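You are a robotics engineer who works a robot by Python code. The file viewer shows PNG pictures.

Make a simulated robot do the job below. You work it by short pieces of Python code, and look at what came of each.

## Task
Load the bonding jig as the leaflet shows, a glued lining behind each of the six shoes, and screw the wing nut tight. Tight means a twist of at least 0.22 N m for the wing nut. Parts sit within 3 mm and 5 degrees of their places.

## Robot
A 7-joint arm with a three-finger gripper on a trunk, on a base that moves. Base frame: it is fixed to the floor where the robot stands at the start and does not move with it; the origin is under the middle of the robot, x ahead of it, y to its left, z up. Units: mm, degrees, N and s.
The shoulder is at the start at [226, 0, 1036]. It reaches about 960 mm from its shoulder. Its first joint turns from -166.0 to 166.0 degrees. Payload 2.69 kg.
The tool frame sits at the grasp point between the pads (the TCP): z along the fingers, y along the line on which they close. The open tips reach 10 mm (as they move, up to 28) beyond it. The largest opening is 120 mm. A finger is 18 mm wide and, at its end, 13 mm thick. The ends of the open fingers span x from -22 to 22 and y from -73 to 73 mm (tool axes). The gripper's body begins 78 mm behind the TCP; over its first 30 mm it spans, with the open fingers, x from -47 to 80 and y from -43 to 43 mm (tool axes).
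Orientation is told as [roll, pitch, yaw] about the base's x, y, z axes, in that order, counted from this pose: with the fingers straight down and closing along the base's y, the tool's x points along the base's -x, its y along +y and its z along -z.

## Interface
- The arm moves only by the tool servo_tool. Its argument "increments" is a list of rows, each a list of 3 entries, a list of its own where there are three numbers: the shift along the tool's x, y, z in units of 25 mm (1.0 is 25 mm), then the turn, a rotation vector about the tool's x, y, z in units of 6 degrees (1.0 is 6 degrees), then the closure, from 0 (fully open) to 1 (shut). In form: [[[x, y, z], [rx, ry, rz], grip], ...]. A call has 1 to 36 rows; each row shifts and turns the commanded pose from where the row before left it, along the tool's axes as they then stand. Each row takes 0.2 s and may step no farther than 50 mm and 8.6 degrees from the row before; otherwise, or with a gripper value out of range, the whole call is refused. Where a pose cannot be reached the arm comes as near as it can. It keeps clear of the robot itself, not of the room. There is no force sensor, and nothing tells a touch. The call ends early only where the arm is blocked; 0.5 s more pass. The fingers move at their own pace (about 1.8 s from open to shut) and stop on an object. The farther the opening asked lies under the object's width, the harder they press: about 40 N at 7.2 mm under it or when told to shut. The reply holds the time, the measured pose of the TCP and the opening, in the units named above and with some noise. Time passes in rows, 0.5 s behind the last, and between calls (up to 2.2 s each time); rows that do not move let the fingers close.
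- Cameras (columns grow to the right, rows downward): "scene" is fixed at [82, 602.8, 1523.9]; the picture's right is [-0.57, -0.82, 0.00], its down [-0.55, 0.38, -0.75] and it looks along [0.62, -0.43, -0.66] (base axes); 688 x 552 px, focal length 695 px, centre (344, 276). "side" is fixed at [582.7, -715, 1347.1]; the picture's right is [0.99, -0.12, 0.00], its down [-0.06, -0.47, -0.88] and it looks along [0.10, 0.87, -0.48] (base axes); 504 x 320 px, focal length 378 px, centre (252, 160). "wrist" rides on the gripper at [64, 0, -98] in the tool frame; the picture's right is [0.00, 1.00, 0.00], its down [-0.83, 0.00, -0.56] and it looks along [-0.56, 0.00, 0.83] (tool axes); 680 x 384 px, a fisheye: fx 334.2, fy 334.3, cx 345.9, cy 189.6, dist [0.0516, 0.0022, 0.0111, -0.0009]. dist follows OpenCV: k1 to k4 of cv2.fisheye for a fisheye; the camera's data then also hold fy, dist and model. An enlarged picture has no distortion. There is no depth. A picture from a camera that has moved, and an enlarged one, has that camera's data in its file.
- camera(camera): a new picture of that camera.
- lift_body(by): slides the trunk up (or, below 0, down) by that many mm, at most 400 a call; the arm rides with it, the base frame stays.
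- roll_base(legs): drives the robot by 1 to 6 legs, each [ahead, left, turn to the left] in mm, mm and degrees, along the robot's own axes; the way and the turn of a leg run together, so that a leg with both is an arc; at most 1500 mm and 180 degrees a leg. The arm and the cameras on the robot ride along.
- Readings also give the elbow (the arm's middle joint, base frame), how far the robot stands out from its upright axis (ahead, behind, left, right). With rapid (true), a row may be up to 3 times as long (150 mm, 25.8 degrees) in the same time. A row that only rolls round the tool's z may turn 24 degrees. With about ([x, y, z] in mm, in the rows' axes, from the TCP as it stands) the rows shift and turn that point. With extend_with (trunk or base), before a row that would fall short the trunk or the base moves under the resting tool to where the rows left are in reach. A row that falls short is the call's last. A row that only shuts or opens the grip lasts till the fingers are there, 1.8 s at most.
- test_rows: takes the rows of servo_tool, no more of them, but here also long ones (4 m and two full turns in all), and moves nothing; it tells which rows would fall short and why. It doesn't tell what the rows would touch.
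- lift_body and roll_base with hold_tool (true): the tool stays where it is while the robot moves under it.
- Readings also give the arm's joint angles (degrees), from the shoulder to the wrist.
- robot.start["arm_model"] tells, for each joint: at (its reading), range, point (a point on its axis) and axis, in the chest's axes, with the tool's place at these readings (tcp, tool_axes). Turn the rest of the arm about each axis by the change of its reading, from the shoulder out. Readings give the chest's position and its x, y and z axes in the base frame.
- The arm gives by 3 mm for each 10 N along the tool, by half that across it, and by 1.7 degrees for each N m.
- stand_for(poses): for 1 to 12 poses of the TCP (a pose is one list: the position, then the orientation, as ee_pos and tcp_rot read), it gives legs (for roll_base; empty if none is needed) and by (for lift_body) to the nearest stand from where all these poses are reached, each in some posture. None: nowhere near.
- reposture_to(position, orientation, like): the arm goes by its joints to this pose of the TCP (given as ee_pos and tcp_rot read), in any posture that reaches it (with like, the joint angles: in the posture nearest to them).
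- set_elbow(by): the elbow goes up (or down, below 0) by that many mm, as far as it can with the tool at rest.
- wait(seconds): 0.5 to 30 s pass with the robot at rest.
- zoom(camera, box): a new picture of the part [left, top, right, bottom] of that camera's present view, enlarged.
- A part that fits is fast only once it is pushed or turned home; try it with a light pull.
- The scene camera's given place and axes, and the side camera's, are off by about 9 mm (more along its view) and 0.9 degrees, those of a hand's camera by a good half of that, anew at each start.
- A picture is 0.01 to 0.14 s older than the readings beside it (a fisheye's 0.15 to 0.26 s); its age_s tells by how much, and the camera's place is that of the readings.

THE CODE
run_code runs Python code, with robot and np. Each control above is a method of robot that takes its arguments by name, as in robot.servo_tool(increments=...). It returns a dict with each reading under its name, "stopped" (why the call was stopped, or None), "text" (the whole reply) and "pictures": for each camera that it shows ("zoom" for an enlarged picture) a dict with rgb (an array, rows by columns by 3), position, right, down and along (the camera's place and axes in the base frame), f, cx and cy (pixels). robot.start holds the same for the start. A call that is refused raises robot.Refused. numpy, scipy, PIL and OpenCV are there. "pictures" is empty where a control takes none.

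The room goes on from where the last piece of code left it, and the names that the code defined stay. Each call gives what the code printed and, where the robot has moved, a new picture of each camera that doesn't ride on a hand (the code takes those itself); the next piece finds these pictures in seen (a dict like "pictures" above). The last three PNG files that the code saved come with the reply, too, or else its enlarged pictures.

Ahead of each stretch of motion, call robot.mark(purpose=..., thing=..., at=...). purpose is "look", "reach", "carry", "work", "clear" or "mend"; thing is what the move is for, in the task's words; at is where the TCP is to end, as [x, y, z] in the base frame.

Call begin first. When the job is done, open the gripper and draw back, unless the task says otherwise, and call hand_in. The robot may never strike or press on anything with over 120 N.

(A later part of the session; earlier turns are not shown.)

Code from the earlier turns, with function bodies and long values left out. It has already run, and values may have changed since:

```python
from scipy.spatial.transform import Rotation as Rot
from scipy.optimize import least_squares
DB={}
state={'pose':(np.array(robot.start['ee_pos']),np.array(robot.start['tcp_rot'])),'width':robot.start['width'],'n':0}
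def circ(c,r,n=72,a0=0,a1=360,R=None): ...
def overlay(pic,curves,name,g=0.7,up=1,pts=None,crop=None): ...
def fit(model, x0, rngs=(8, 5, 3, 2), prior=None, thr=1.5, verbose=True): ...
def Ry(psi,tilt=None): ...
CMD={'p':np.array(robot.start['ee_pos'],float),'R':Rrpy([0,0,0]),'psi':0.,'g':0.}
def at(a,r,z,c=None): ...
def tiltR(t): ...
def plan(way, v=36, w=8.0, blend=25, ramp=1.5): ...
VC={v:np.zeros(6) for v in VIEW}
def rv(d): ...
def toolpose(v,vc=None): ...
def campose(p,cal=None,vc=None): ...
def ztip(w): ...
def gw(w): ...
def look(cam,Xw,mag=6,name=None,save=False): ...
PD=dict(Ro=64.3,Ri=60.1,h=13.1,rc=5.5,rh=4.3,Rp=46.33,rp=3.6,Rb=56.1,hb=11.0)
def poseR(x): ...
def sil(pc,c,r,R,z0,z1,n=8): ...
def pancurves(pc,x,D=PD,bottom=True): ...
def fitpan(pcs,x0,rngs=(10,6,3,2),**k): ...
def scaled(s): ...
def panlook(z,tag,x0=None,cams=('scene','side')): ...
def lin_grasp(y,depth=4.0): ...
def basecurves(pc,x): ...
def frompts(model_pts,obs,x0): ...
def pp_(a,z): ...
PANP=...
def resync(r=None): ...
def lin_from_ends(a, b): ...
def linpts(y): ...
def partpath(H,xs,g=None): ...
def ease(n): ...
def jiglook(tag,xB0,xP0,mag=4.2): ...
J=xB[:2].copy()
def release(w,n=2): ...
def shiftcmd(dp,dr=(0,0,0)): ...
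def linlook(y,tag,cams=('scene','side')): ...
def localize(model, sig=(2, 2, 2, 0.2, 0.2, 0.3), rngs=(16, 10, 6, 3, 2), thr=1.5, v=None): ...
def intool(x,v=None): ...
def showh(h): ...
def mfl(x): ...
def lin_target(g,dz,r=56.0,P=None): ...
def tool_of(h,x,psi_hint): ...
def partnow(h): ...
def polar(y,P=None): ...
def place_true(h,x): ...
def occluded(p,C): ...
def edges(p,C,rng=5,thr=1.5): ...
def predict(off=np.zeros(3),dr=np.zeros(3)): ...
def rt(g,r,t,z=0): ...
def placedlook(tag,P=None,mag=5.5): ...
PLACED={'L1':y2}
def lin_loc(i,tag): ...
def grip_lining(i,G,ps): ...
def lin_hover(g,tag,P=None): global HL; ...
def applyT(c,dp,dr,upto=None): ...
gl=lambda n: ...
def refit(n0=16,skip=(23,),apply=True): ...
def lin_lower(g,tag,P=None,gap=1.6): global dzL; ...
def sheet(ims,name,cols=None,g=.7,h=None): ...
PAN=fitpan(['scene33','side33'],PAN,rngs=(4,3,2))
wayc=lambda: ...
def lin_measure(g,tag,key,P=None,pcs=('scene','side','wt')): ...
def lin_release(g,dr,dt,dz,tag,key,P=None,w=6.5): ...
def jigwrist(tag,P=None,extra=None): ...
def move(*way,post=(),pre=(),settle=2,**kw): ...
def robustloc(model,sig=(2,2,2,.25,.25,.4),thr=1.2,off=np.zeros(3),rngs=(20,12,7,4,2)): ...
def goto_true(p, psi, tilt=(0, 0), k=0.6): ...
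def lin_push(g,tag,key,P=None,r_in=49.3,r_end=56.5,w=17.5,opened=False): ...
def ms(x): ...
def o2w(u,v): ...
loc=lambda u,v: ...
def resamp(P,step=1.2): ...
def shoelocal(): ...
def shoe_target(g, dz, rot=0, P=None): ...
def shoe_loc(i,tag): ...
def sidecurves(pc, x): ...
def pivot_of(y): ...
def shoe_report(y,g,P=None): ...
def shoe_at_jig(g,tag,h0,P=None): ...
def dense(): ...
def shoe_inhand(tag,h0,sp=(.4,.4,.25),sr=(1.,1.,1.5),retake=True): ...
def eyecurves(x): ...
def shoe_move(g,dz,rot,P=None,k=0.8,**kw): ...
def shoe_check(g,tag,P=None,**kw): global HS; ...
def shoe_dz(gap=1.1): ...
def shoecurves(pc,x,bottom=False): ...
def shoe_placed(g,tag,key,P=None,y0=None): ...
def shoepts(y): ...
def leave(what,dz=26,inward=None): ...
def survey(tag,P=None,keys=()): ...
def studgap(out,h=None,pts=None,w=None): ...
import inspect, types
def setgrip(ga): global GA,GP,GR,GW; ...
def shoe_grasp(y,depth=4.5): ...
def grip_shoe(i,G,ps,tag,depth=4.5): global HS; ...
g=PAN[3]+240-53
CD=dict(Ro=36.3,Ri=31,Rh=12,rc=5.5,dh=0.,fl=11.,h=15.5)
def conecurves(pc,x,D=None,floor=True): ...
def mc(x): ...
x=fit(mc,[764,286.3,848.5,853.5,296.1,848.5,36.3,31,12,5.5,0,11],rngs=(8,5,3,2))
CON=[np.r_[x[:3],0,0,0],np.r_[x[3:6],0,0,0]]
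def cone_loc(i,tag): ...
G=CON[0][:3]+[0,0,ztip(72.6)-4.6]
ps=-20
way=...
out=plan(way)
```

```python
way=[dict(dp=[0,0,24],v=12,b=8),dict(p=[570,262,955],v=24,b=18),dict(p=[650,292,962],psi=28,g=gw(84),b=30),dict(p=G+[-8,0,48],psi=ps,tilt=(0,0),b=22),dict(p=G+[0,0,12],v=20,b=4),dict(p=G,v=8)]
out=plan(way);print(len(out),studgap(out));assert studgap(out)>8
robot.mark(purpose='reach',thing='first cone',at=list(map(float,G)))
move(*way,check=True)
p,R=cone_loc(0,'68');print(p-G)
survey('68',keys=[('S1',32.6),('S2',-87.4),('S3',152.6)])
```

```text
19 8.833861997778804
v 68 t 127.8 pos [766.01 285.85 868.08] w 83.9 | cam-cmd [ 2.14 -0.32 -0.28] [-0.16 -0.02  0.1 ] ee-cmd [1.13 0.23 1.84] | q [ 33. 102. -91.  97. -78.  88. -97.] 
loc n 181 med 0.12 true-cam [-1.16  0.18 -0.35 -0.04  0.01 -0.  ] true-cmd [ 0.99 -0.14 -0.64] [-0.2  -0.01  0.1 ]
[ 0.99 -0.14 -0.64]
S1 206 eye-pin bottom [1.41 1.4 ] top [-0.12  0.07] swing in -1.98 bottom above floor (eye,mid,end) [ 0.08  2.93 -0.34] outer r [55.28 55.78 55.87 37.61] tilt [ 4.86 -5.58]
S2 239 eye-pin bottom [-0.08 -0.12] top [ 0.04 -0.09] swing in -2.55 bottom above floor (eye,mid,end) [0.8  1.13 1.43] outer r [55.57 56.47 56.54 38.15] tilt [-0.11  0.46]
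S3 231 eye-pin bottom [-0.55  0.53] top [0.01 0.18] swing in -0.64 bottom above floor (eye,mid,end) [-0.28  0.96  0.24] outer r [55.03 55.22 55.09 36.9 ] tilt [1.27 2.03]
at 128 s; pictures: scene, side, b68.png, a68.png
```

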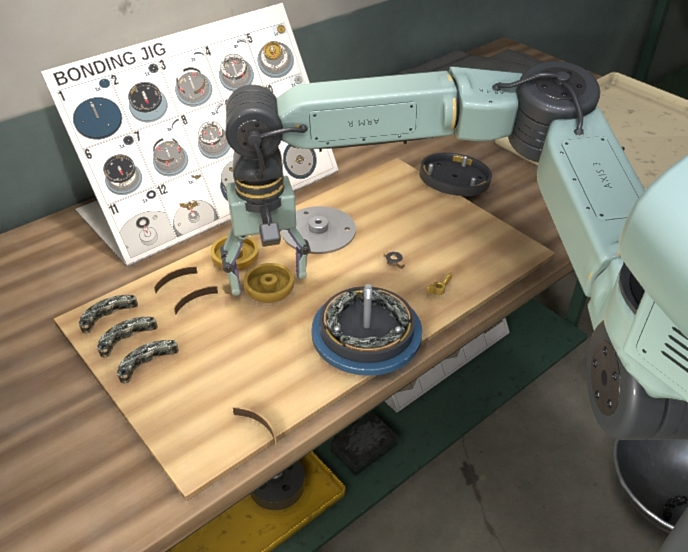

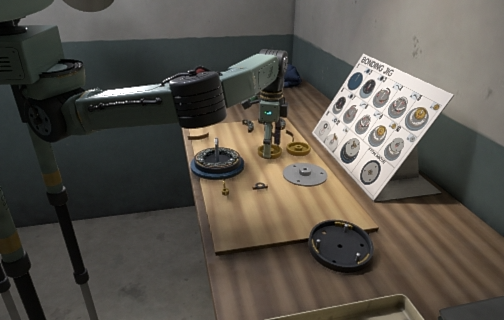

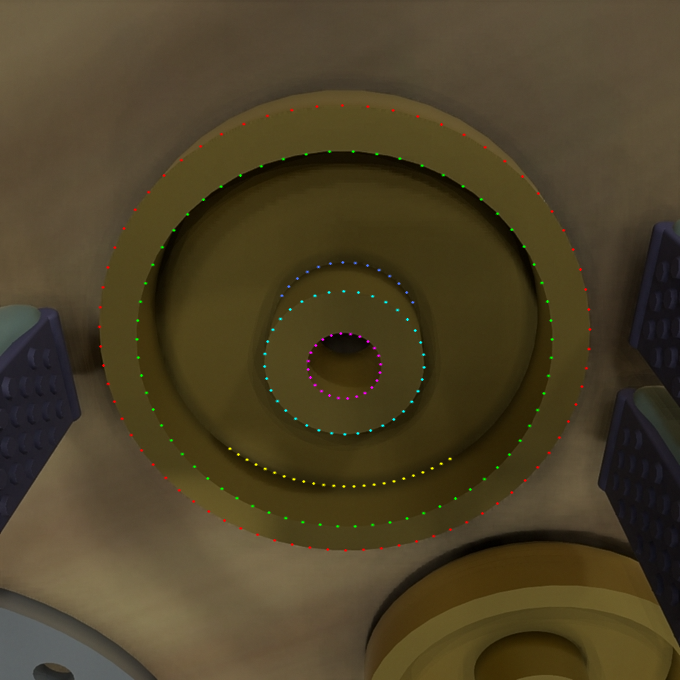

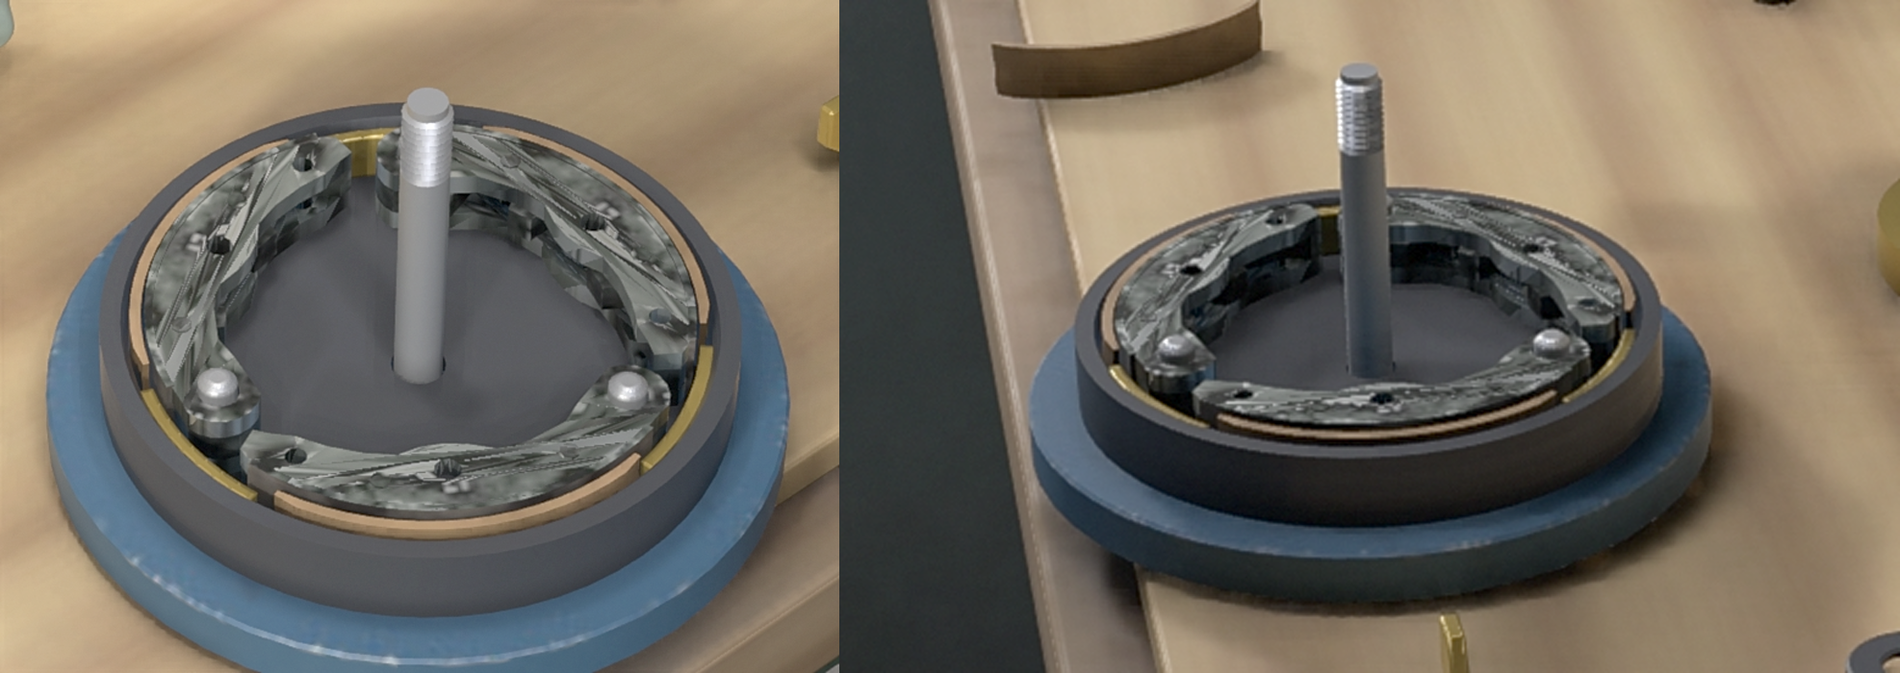

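```python
def studcurves(pc,s):
    # s: top x,y,z, bottom x,y
    top=np.array(s[:3]);bot=np.r_[s[3:5],850.3];ax=top-bot;L=np.linalg.norm(ax);ax/=L
    R=rv(np.degrees(np.cross([0,0,1],ax)))
    return [(pc,C) for C in [circ(top,4.0,24,R=R)]+sil(pc,bot,5,R,6,L-21,20)]
ST=fit(lambda s:studcurves('scene68',s)+studcurves('side68',s),[*J,922.2,*J],rngs=(5,3,2))
def cone_inhand(tag,h0,fixed=True,sp=(1.5,1,.5),sr=(1.5,1.5)):
    y=partnow(h0);pcs=['wc'+tag]+(['scene'+tag,'side'+tag] if fixed else [])
    look('wrist',y[:3],2.6,'wc'+tag)
    if fixed: look('scene',y[:3]-[0,0,12],6,'scene'+tag);look('side',y[:3]-[0,0,12],6,'side'+tag)
    v=state['n'];full=lambda z:np.r_[z[:3],y[3],z[3:]]
    def pri(z):
        h=intool(full(z),v);return np.r_[(h[0]-h0[0])/sp,np.degrees(Rot.from_matrix(h[1]@h0[1].T).as_rotvec())[:2]/sr]
    z=fit(lambda z:sum([conecurves(pc,full(z)) for pc in pcs],[]),y[[0,1,2,4,5]],rngs=(16,10,6,3,2),prior=pri,thr=1.2)
    y=full(z);h=intool(y,v);print('in tool',h[0],'axis',np.degrees(h[1][:2,2]))
    sheet([overlay(pc,[C for q,C in conecurves(pc,y)],None,g=.8) for pc in pcs],f'a{tag}.png',h=650);return y,h
h=intool(CON[0]);HC=(h[0]*[1,0,1],h[1])
move(pre=[gw(62)]*2);assert 69<state['width']<75
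VC[state['n']]=VC[68].copy()
y,HC=cone_inhand('69',HC,fixed=False);print(y-CON[0])
```

```text
fit n 78 med 0.16 [605.69 222.25 922.3  605.93 222.06]
v 69 t 129.0 pos [766.02 285.72 868.19] w 72.1 | cam-cmd [ 2.15 -0.44 -0.18] [-0.17 -0.02  0.1 ] ee-cmd [1.13 0.13 2.04] | q [ 33. 102. -91.  97. -78.  88. -97.] 
fit n 185 med 0.12 [763.92 286.5  847.9    0.1   -0.01]
in tool [ 1.11  0.31 19.93] axis [-0.11 -0.3 ]
[ 0.05  0.33 -0.3   0.    0.1  -0.01]
at 129 s; pictures: scene, side, a69.png
```

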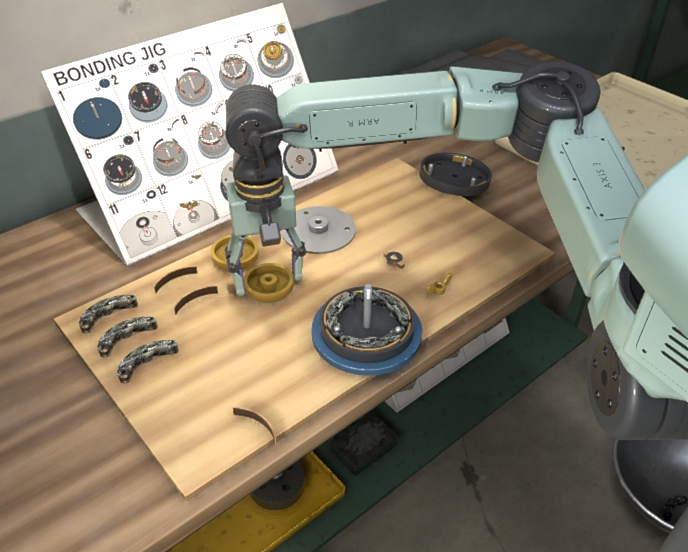

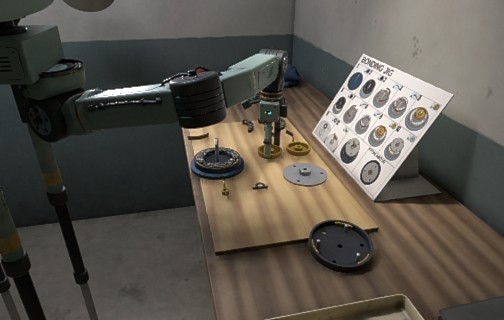

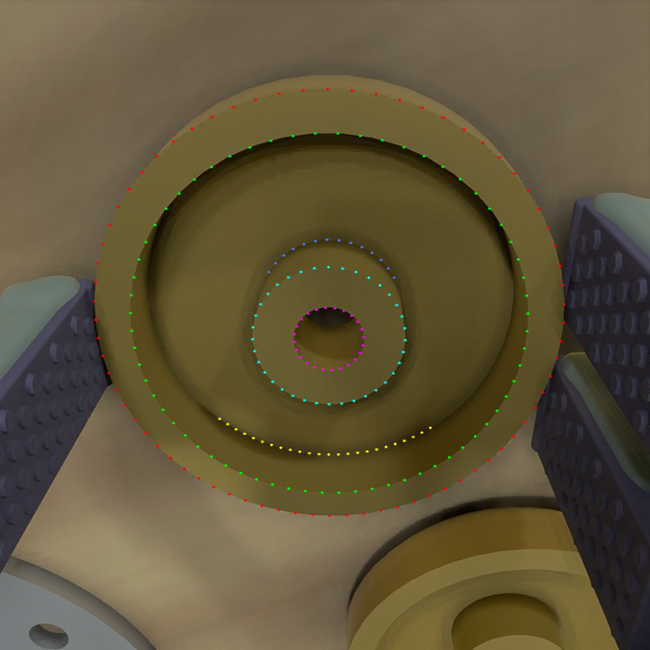

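```python
def round_tool(h,c,psi,tilt=(0,0)):
    # tool pose that puts a round part's top centre at c with its axis upright, tool yaw psi
    ax=h[1][:,2];want=poseR([0,0,0,0,*tilt])[:,2]
    s=least_squares(lambda t:(Ry(psi,tiltR(t))@ax-want)[:2]*57,[0,0]);R=Ry(psi,tiltR(s.x))
    return dict(p=np.array(c,float)-R@h[0],psi=psi,tilt=s.x)
def jigloc(tag,P=None,keys=('S1','S2','S3'),mag=2.6):
    P=PAN if P is None else P
    v=state['n'];off=toolpose(v)[0]-CMD['p'];pc='wp'+tag
    look('wrist',np.r_[P[:2],P[2]+4]+CMD['R'][:,0]*JOFF,mag,pc)
    mdl=lambda:[c for i,c in enumerate(pancurves(pc,P)) if i<2 or (i-3)%4==3]+[(pc,circ(at(P[3]+120*k,PD['Rp'],P[2]+17.4,P[:2]),3.85,16)) for k in range(3)]
    p,R=robustloc(mdl,off=off);sheet([overlay(pc,[C for q,C in mdl()],None,g=.8)],f'b{tag}.png');return p,R
JOFF=15
psc=PAN[3]-120-20.5+90;print(psc)
t=round_tool(HC,[*ST[:2],ST[2]+15.2+3],psc);print(t)
way=[dict(dp=[0,0,25],v=14,b=15),dict(p=[700,262,968],psi=-50,b=35),dict(p=t['p']+[8,3,9],psi=psc,tilt=t['tilt'],b=8),dict(p=t['p'],v=6)]
out=plan(way);print(np.array([k[:4] for k,_ in out]).round(0))
robot.mark(purpose='carry',thing='first cone',at=[float(J[0]),float(J[1]),891.])
move(*way,check=True)
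p,R=jigloc('70');y,HC=cone_inhand('70',HC);print('hole-stud',(y[:3]-poseR(y)[:,2]*15.2)-ST[:3],y)
```

```text
-84.86349599497282
{'p': array([605.59, 221.16, 960.43]), 'psi': np.float64(-84.86349599497282), 'tilt': array([-0.13,  0.29])}
[[764. 286. 873. -20.]
 [764. 286. 885. -20.]
 [755. 283. 903. -24.]
 [739. 277. 922. -31.]
 [723. 271. 941. -39.]
 [707. 264. 956. -47.]
 [689. 257. 965. -54.]
 [671. 249. 968. -62.]
 [653. 241. 969. -69.]
 [634. 233. 969. -77.]
 [615. 225. 968. -84.]
 [610. 223. 965. -85.]
 [607. 222. 962. -85.]
 [606. 221. 960. -85.]]
v 70 t 132.3 pos [605.82 222.37 959.81] w 72.1 | cam-cmd [ 0.24  1.21 -0.62] [0.19 0.03 0.21] ee-cmd [ 0.31  0.54 -0.43] | q [ 55. 108. -72. 126. -65.  94. -21.] 
loc n 136 med 0.1 true-cam [-0.08 -1.12  0.79 -0.1   0.17 -0.18] true-cmd [0.16 0.09 0.16] [0.09 0.2  0.02]
fit n 442 med 0.4 [605.74 222.29 940.36  -0.07   0.41]
in tool [ 1.04  0.26 20.23] axis [ 0.03 -0.07]
hole-stud [-0.06  0.02  2.86] [605.74 222.29 940.36 -64.94  -0.07   0.41]
at 132 s; pictures: scene, side, b70.png, a70.png
```

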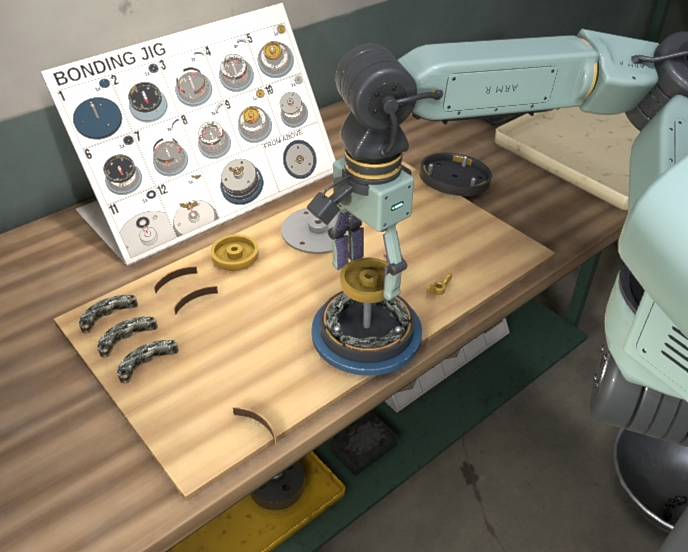

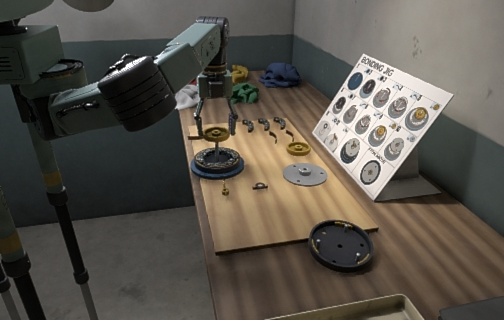

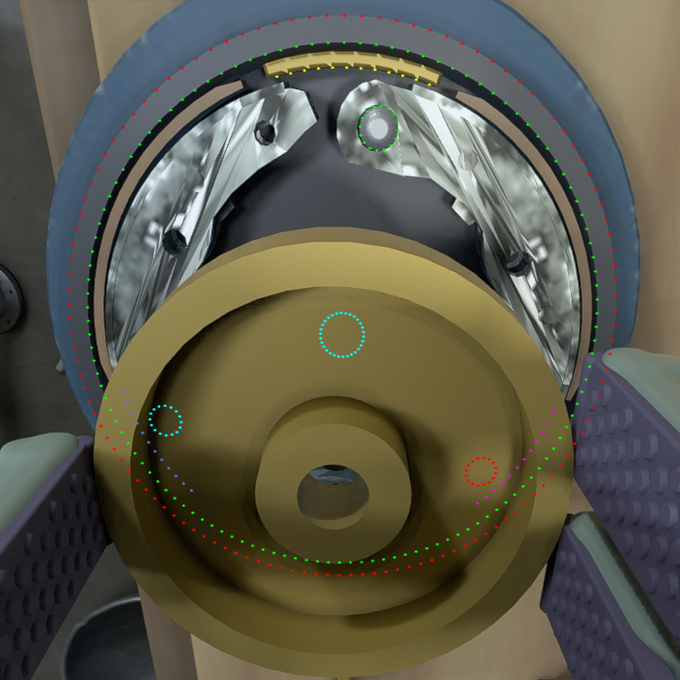

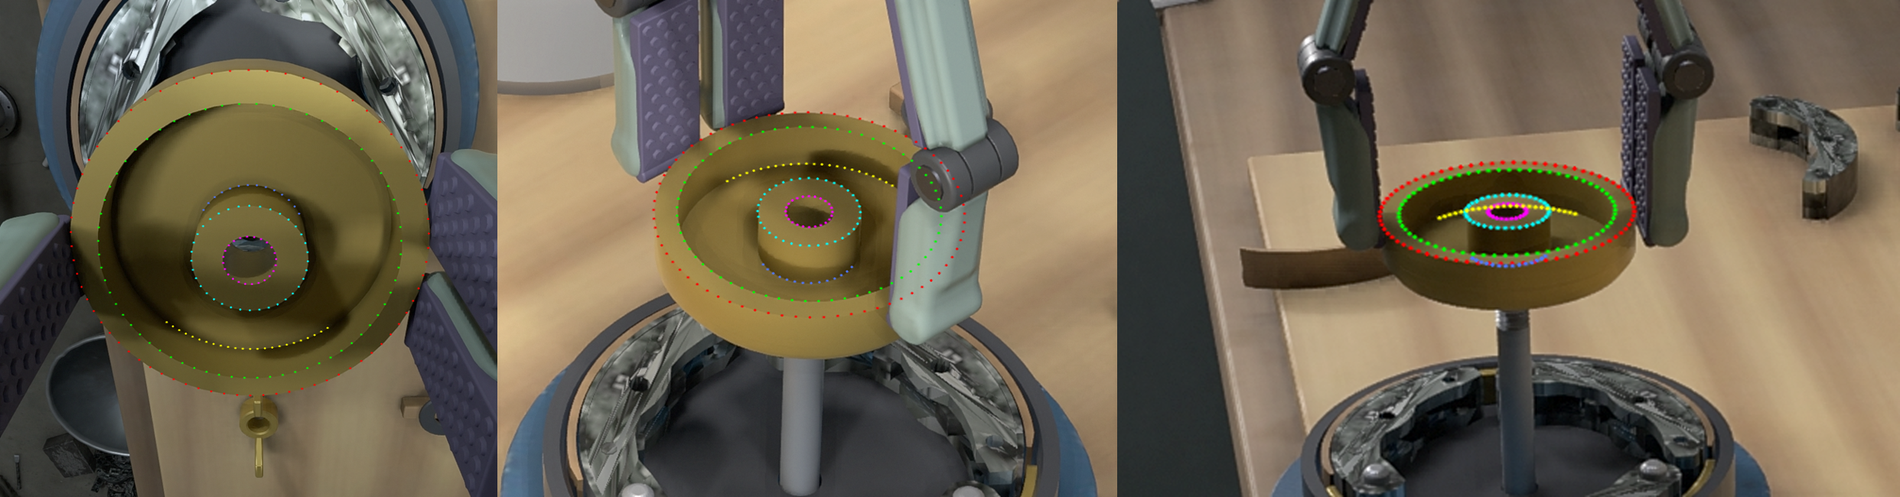

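```python
look('wrist',[603,88,840],6,'w70_nut');look('wrist',[705,80,843],6,'w70_wash')
look('scene',[603,88,840],6,'s70_nut');look('side',[603,88,840],6,'d70_nut');look('scene',[705,80,843],6,'s70_wash');look('side',[705,80,843],6,'d70_wash')
move(dict(dp=[0.05,0,-8],v=2.5,b=.2),dict(dp=[0.05,0,-14],v=4))
p,R=jigloc('71');y,HC=cone_inhand('71',HC);print('hole-stud',(y[:3]-poseR(y)[:,2]*15.2)-ST[:3],y)
```

```text
v 71 t 134.6 pos [606.63 220.43 937.4 ] w 72.1 | cam-cmd [ 0.94 -0.73 -1.03] [0.1  0.04 0.23] ee-cmd [ 1.31  0.64 -0.03] | q [ 55. 106. -74. 127. -67.  92. -20.] 
loc n 127 med 0.11 true-cam [-0.74  0.55  0.98 -0.1   0.16 -0.22] true-cmd [ 0.2  -0.18 -0.05] [0.   0.2  0.01]
fit n 425 med 0.42 [605.9  221.99 918.18  -0.04   0.4 ]
in tool [ 1.03  0.28 20.2 ] axis [-0.08 -0.1 ]
hole-stud [  0.1   -0.27 -19.31] [605.9  221.99 918.18 -64.95  -0.04   0.4 ]
at 135 s; pictures: scene, side, b71.png, a71.png
```

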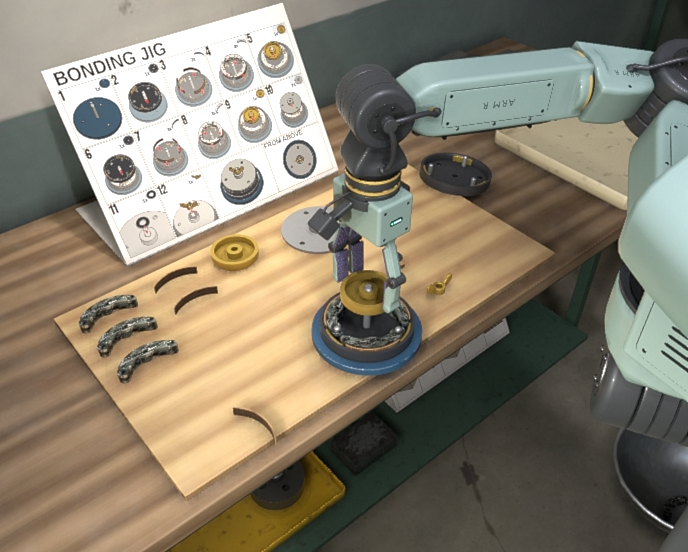

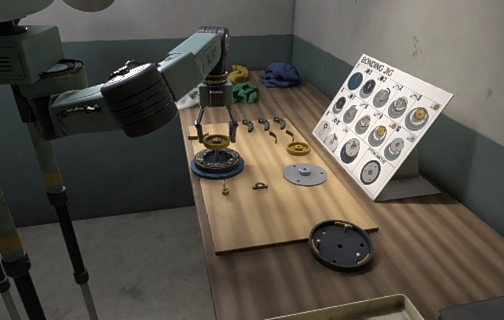

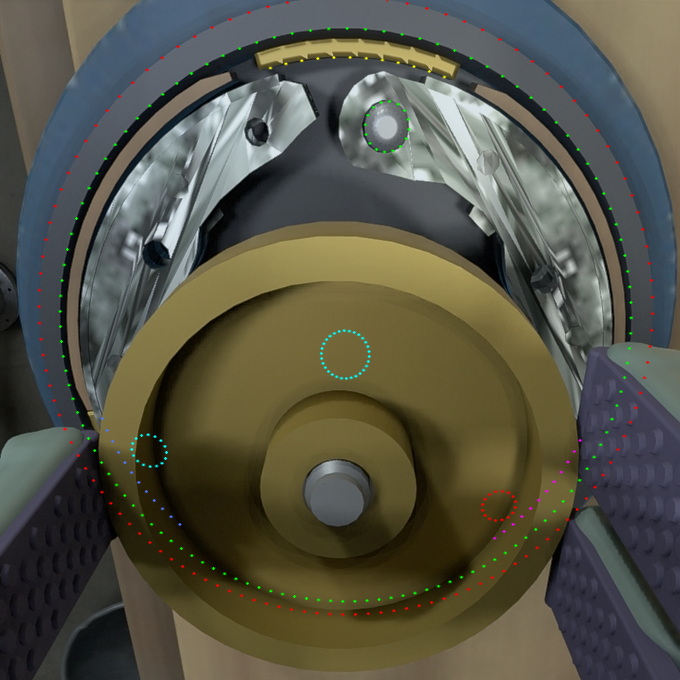

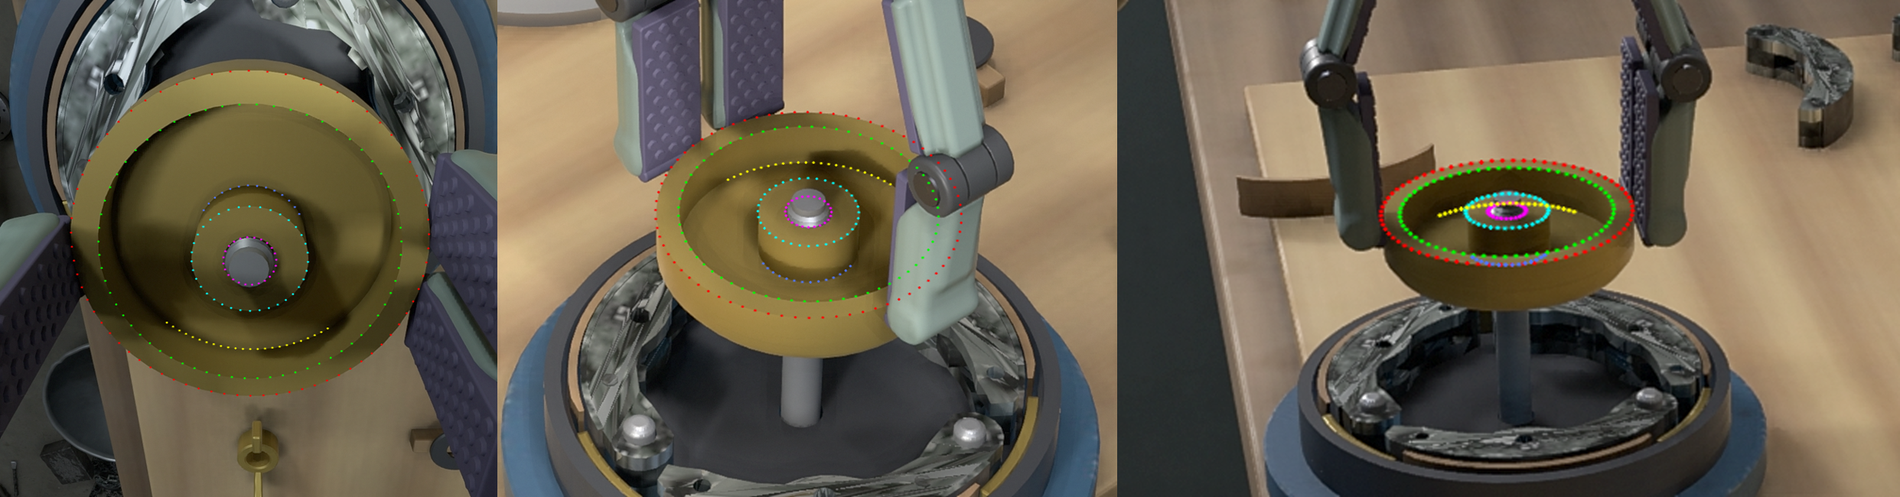

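```python
dzz=PAN[2]+15.7+1.0+ztip(72.1)-p[2];print(dzz)
move(dict(dp=[0,0.1,dzz+13],v=9,b=.2),dict(dp=[0,0,-13],v=2.5))
p,R=jigloc('72');y,HC=cone_inhand('72',HC);print(y,'tips',p[2]-ztip(72.1)-PAN[2])
```

```text
-46.54467000000125
v 72 t 137.3 pos [605.27 222.41 892.14] w 72.1 | cam-cmd [-0.41  1.15  0.25] [0.15 0.12 0.21] ee-cmd [0.11 0.84 0.81] | q [ 54. 104. -80. 130. -73.  89. -19.] 
loc n 65 med 0.16 true-cam [ 0.53 -0.75  0.08 -0.16  0.13 -0.2 ] true-cmd [0.12 0.4  0.33] [-0.01  0.25  0.01]
fit n 396 med 0.41 [605.8  222.7  872.11  -0.08   0.25]
in tool [ 1.07  0.27 20.1 ] axis [-0.04 -0.29]
[605.8  222.7  872.11 -64.95  -0.08   0.25] tips 17.081424960557456
at 137 s; pictures: scene, side, b72.png, a72.png
```

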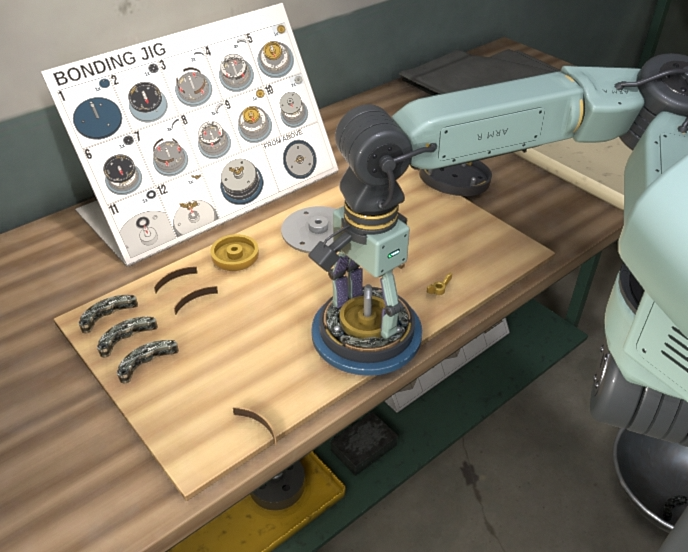

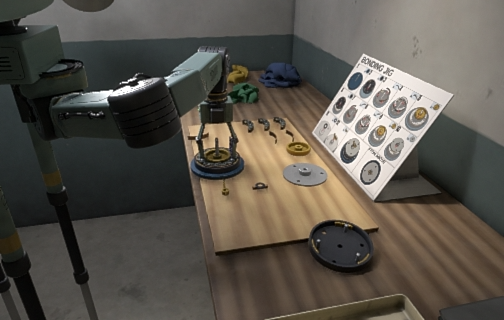

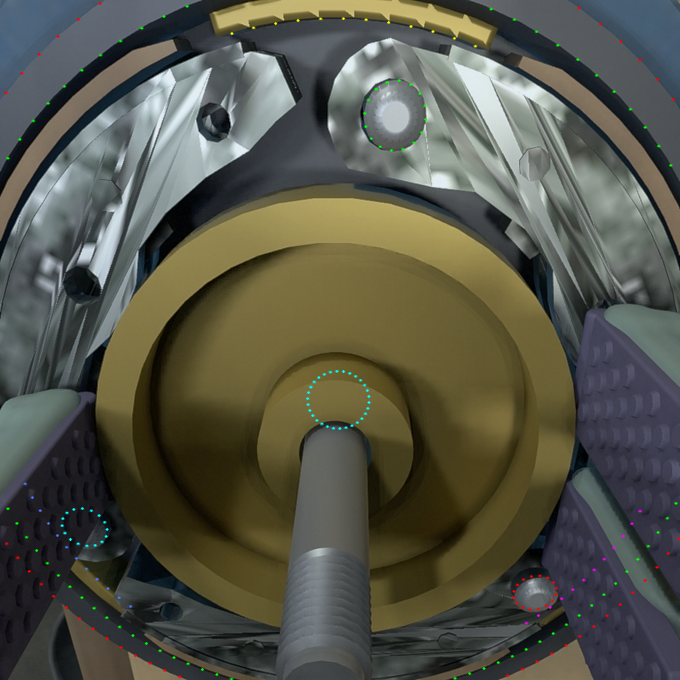

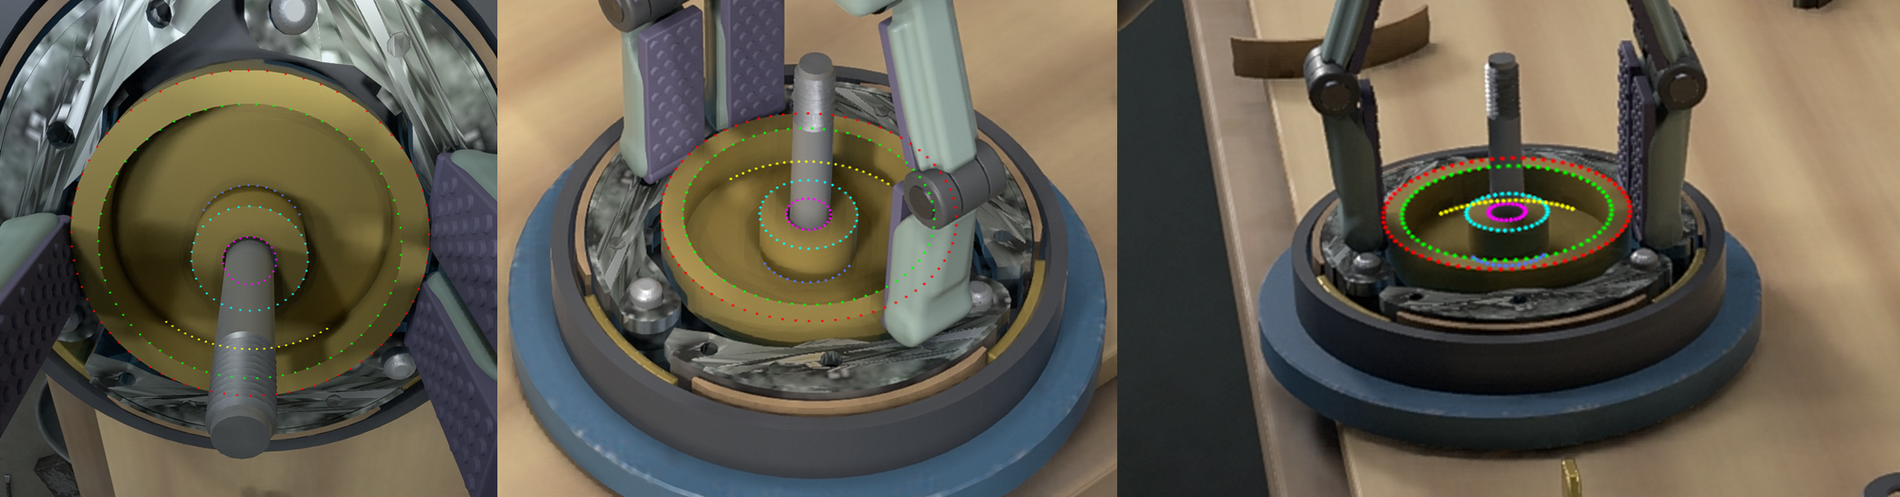

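```python
robot.mark(purpose='clear',thing='first cone',at=list(map(float,CMD['p'])))
release(78)
def cone_placed(tag,P=None):
    PP=PAN if P is None else P
    p,R=jigloc(tag,P);c=np.r_[PP[:2],PP[2]+15.3]
    look('wrist',c,2.6,'wc'+tag);look('scene',c-[0,0,6],6,'scene'+tag);look('side',c-[0,0,6],6,'side'+tag);pcs=['wc'+tag,'scene'+tag,'side'+tag];best=None
    mdl=lambda z:sum([conecurves(pc,np.r_[z[:3],0,z[3:]]) for pc in pcs],[])
    for d in (0,1.5,3,5):
        z=fit(mdl,np.r_[c+[0,0,d],0,0],rngs=(8,5,3,2),thr=1.2,verbose=False);sc=sum(len(edges(DB[pc],C,1.5,1.2)[0]) for pc,C in mdl(z))
        if best is None or sc>best[0]: best=(sc,z)
    z=best[1];print(best[0],z,'top above floor',z[2]-PP[2]);y=np.r_[z[:3],0,z[3:]]
    sheet([overlay(pc,[C for q,C in conecurves(pc,y)],None,g=.8) for pc in pcs],f'a{tag}.png',h=650);return y
PLACED['C1']=cone_placed('73')
```

```text
v 73 t 138.1 pos [605.29 222.4  892.25] w 77.7 | cam-cmd [-0.4   1.14  0.36] [0.15 0.11 0.21] ee-cmd [0.11 0.74 0.91] | q [ 54. 104. -80. 130. -73.  89. -19.] 
loc n 66 med 0.15 true-cam [ 0.52 -0.7   0.22 -0.16  0.1  -0.19] true-cmd [0.12 0.44 0.58] [-0.02  0.21  0.02]
332 [605.94 222.8  866.35  -0.13   0.18] top above floor 16.07037713440377
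at 138 s; pictures: scene, side, b73.png, a73.png
```

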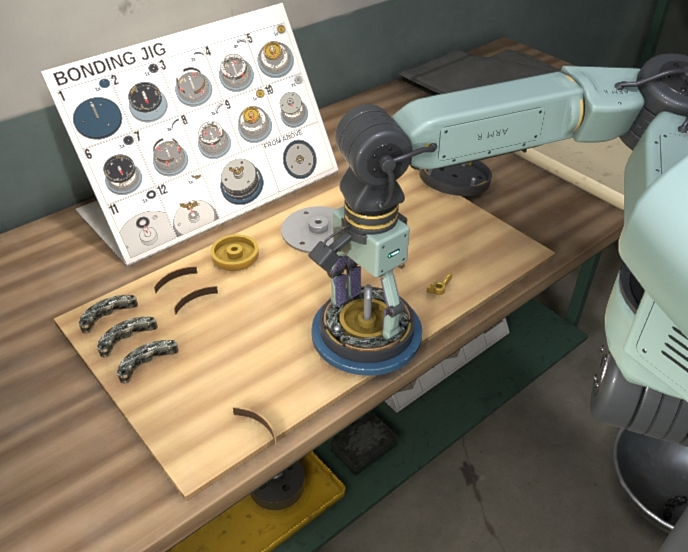

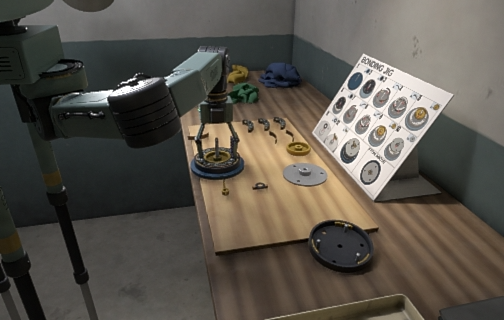

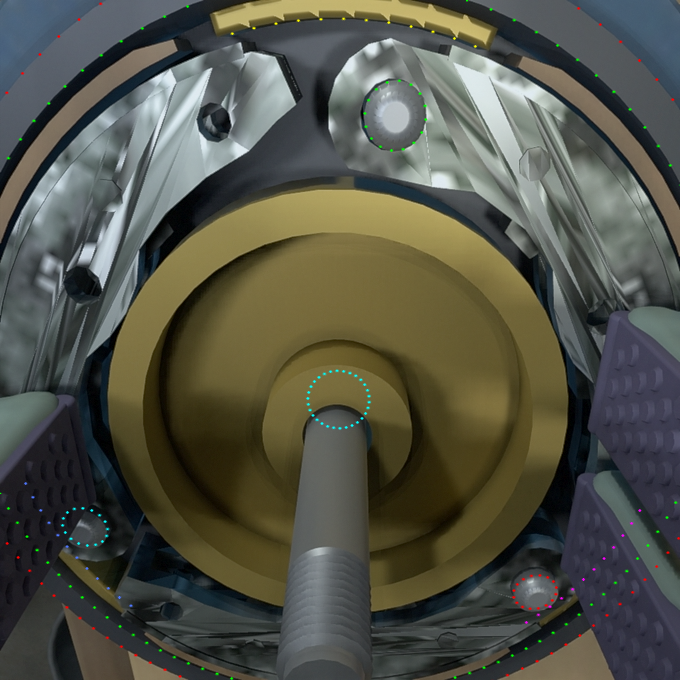

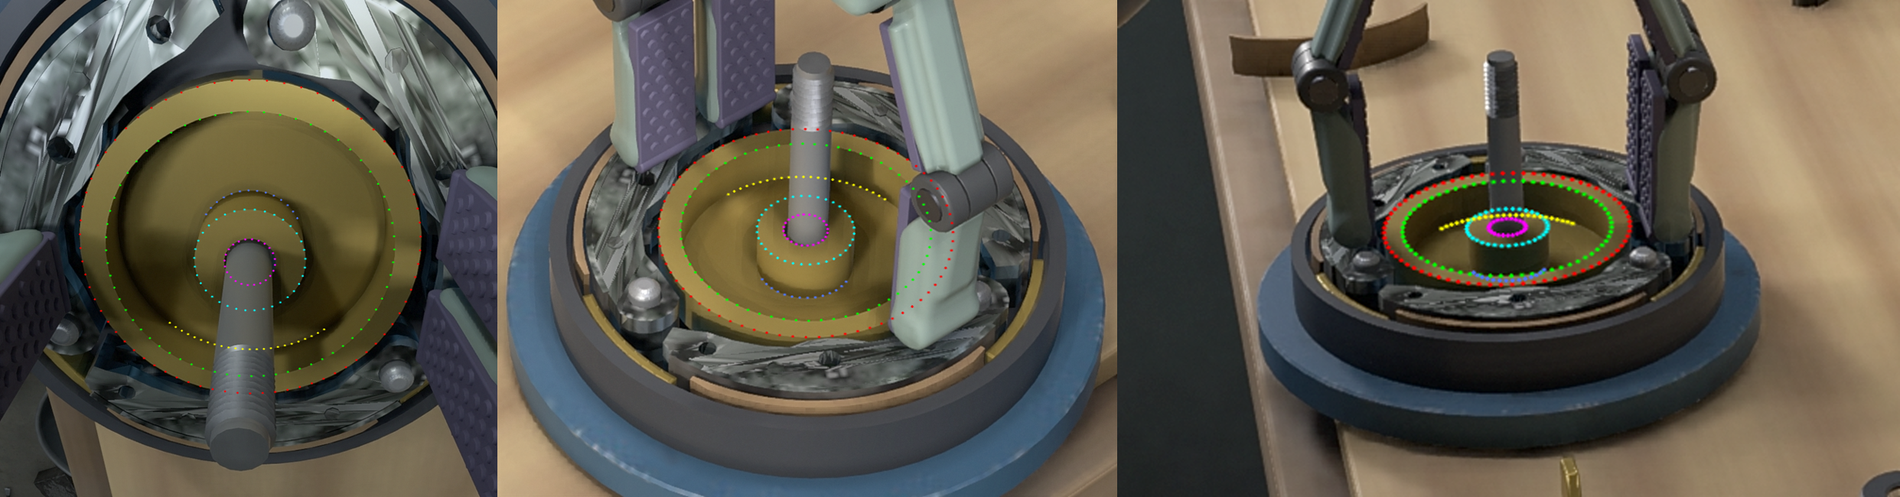

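```python
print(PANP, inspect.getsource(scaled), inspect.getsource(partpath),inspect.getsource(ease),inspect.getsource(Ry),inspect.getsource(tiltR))
look('scene',[841,-136.7,838],6,'s73_p2');look('side',[841,-136.7,838],6,'d73_p2')
A_,B_,C_=np.array([794.8,-137,850]),np.array([862.9,-178.9,844.1]),np.array([865.5,-99.5,853.8])
def f(x):
    R=poseR(x);return np.concatenate([x[:3]+R@[46.4*np.cos(a),46.4*np.sin(a),19.2]-q for a,q in zip(np.radians([0,120,240]),(C_,A_,B_))])
x0=least_squares(f,[841,-136.7,831,57,7,0]).x;print(x0)
P2=fitpan(['s73_p2','d73_p2'],x0)
sheet([overlay(pc,[C for q,C in pancurves(pc,P2)],None,up=2,g=.55) for pc in ('s73_p2','d73_p2')],'c73.png',h=700)
```

```text
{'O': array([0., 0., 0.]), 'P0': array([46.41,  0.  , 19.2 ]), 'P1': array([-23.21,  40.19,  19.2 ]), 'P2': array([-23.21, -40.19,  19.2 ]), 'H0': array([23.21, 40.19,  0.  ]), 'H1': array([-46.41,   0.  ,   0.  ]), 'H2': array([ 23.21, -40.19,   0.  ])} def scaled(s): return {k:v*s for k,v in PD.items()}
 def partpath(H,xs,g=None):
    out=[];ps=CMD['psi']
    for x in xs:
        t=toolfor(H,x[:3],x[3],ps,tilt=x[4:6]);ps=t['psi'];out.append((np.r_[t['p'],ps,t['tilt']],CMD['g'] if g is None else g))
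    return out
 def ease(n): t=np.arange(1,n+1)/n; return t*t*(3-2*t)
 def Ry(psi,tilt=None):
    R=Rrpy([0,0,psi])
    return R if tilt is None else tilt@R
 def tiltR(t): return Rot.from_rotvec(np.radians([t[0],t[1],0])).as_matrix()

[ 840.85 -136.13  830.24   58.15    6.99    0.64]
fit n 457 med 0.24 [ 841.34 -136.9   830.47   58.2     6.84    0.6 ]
at 138 s; pictures: c73.png
```

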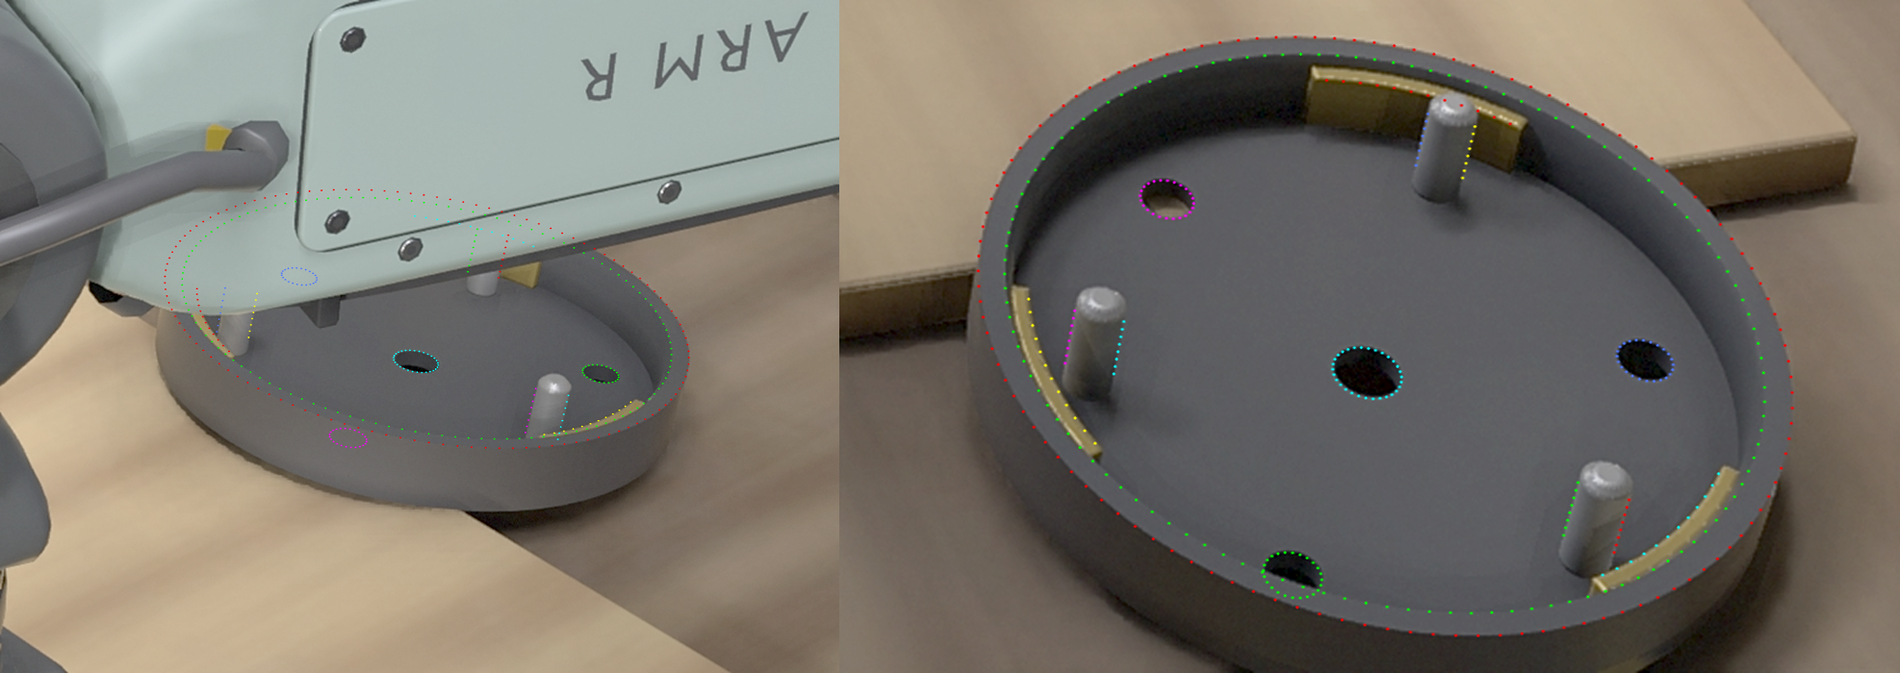

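```python
P2=fitpan(['sc_pan2','sd_pan2','d73_p2'],P2,rngs=(6,3,2))
def pan_grasp(x,up=0):
    R=poseR(x);p=x[:3]+R@[53.6,0,29.6+up];Rt=R@Ry(-90)
    s=least_squares(lambda y:np.degrees(Rot.from_matrix(Ry(y[0],tiltR(y[1:]))@Rt.T).as_rotvec()),[x[3]-90,0,0])
    return dict(p=p,psi=s.x[0],tilt=s.x[1:])
t=pan_grasp(P2,7);t1=pan_grasp(P2,55);print(t)
way=[dict(dp=[0,0,30],v=14,b=5),dict(dp=[0,0,48],v=24,b=12),dict(p=[730,70,965],psi=-58,g=gw(35),b=60),dict(t1,b=25),dict(t,v=14)]
out=plan(way);print(len(out),studgap(out));assert studgap(out)>8
robot.mark(purpose='reach',thing='second pan',at=list(map(float,pan_grasp(P2)['p'])))
move(*way,check=True)
def pan_loc(x,tag):
    look('wrist',x[:3]+poseR(x)@[25,0,5],2.0,'wp'+tag);look('wrist',x[:3]+poseR(x)@[45,10,10],3.2,'wt'+tag)
    p,R=robustloc(lambda:pancurves('wp'+tag,x)+pancurves('wt'+tag,x),sig=(2,2,2,.2,.2,.3))
    sheet([overlay(pc,[C for q,C in pancurves(pc,x)],None,g=.7) for pc in ('wp'+tag,'wt'+tag)],f'b{tag}.png');return p,R
p,R=pan_loc(P2,'74');print(poseR(P2).T@(p-P2[:3]))
placedlook('74');sheet(['scene74','side74'],'a74.png',h=700)
```

```text
fit n 819 med 0.19 [ 841.34 -136.78  830.41   58.18    6.85    0.8 ]
{'p': array([870.15, -95.9 , 871.79]), 'psi': np.float64(-31.815324136491874), 'tilt': array([6.85, 0.8 ])}
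21 33.613346449903105
v 74 t 142.8 pos [869.   -96.54 870.73] w 35.3 | cam-cmd [-1.14 -0.64 -1.06] [-0.02  0.11  0.05] ee-cmd [-1.75  0.5  -1.39] | q [  50.   94.  -86.   53.  -82.   97. -144.] 
loc n 304 med 0.14 true-cam [ 0.97 -0.1  -1.01 -0.05  0.11 -0.12] true-cmd [-0.17 -0.74 -2.07] [-0.07  0.22 -0.07]
[52.69 -0.39 34.63]
at 143 s; pictures: scene, side, b74.png, a74.png
```

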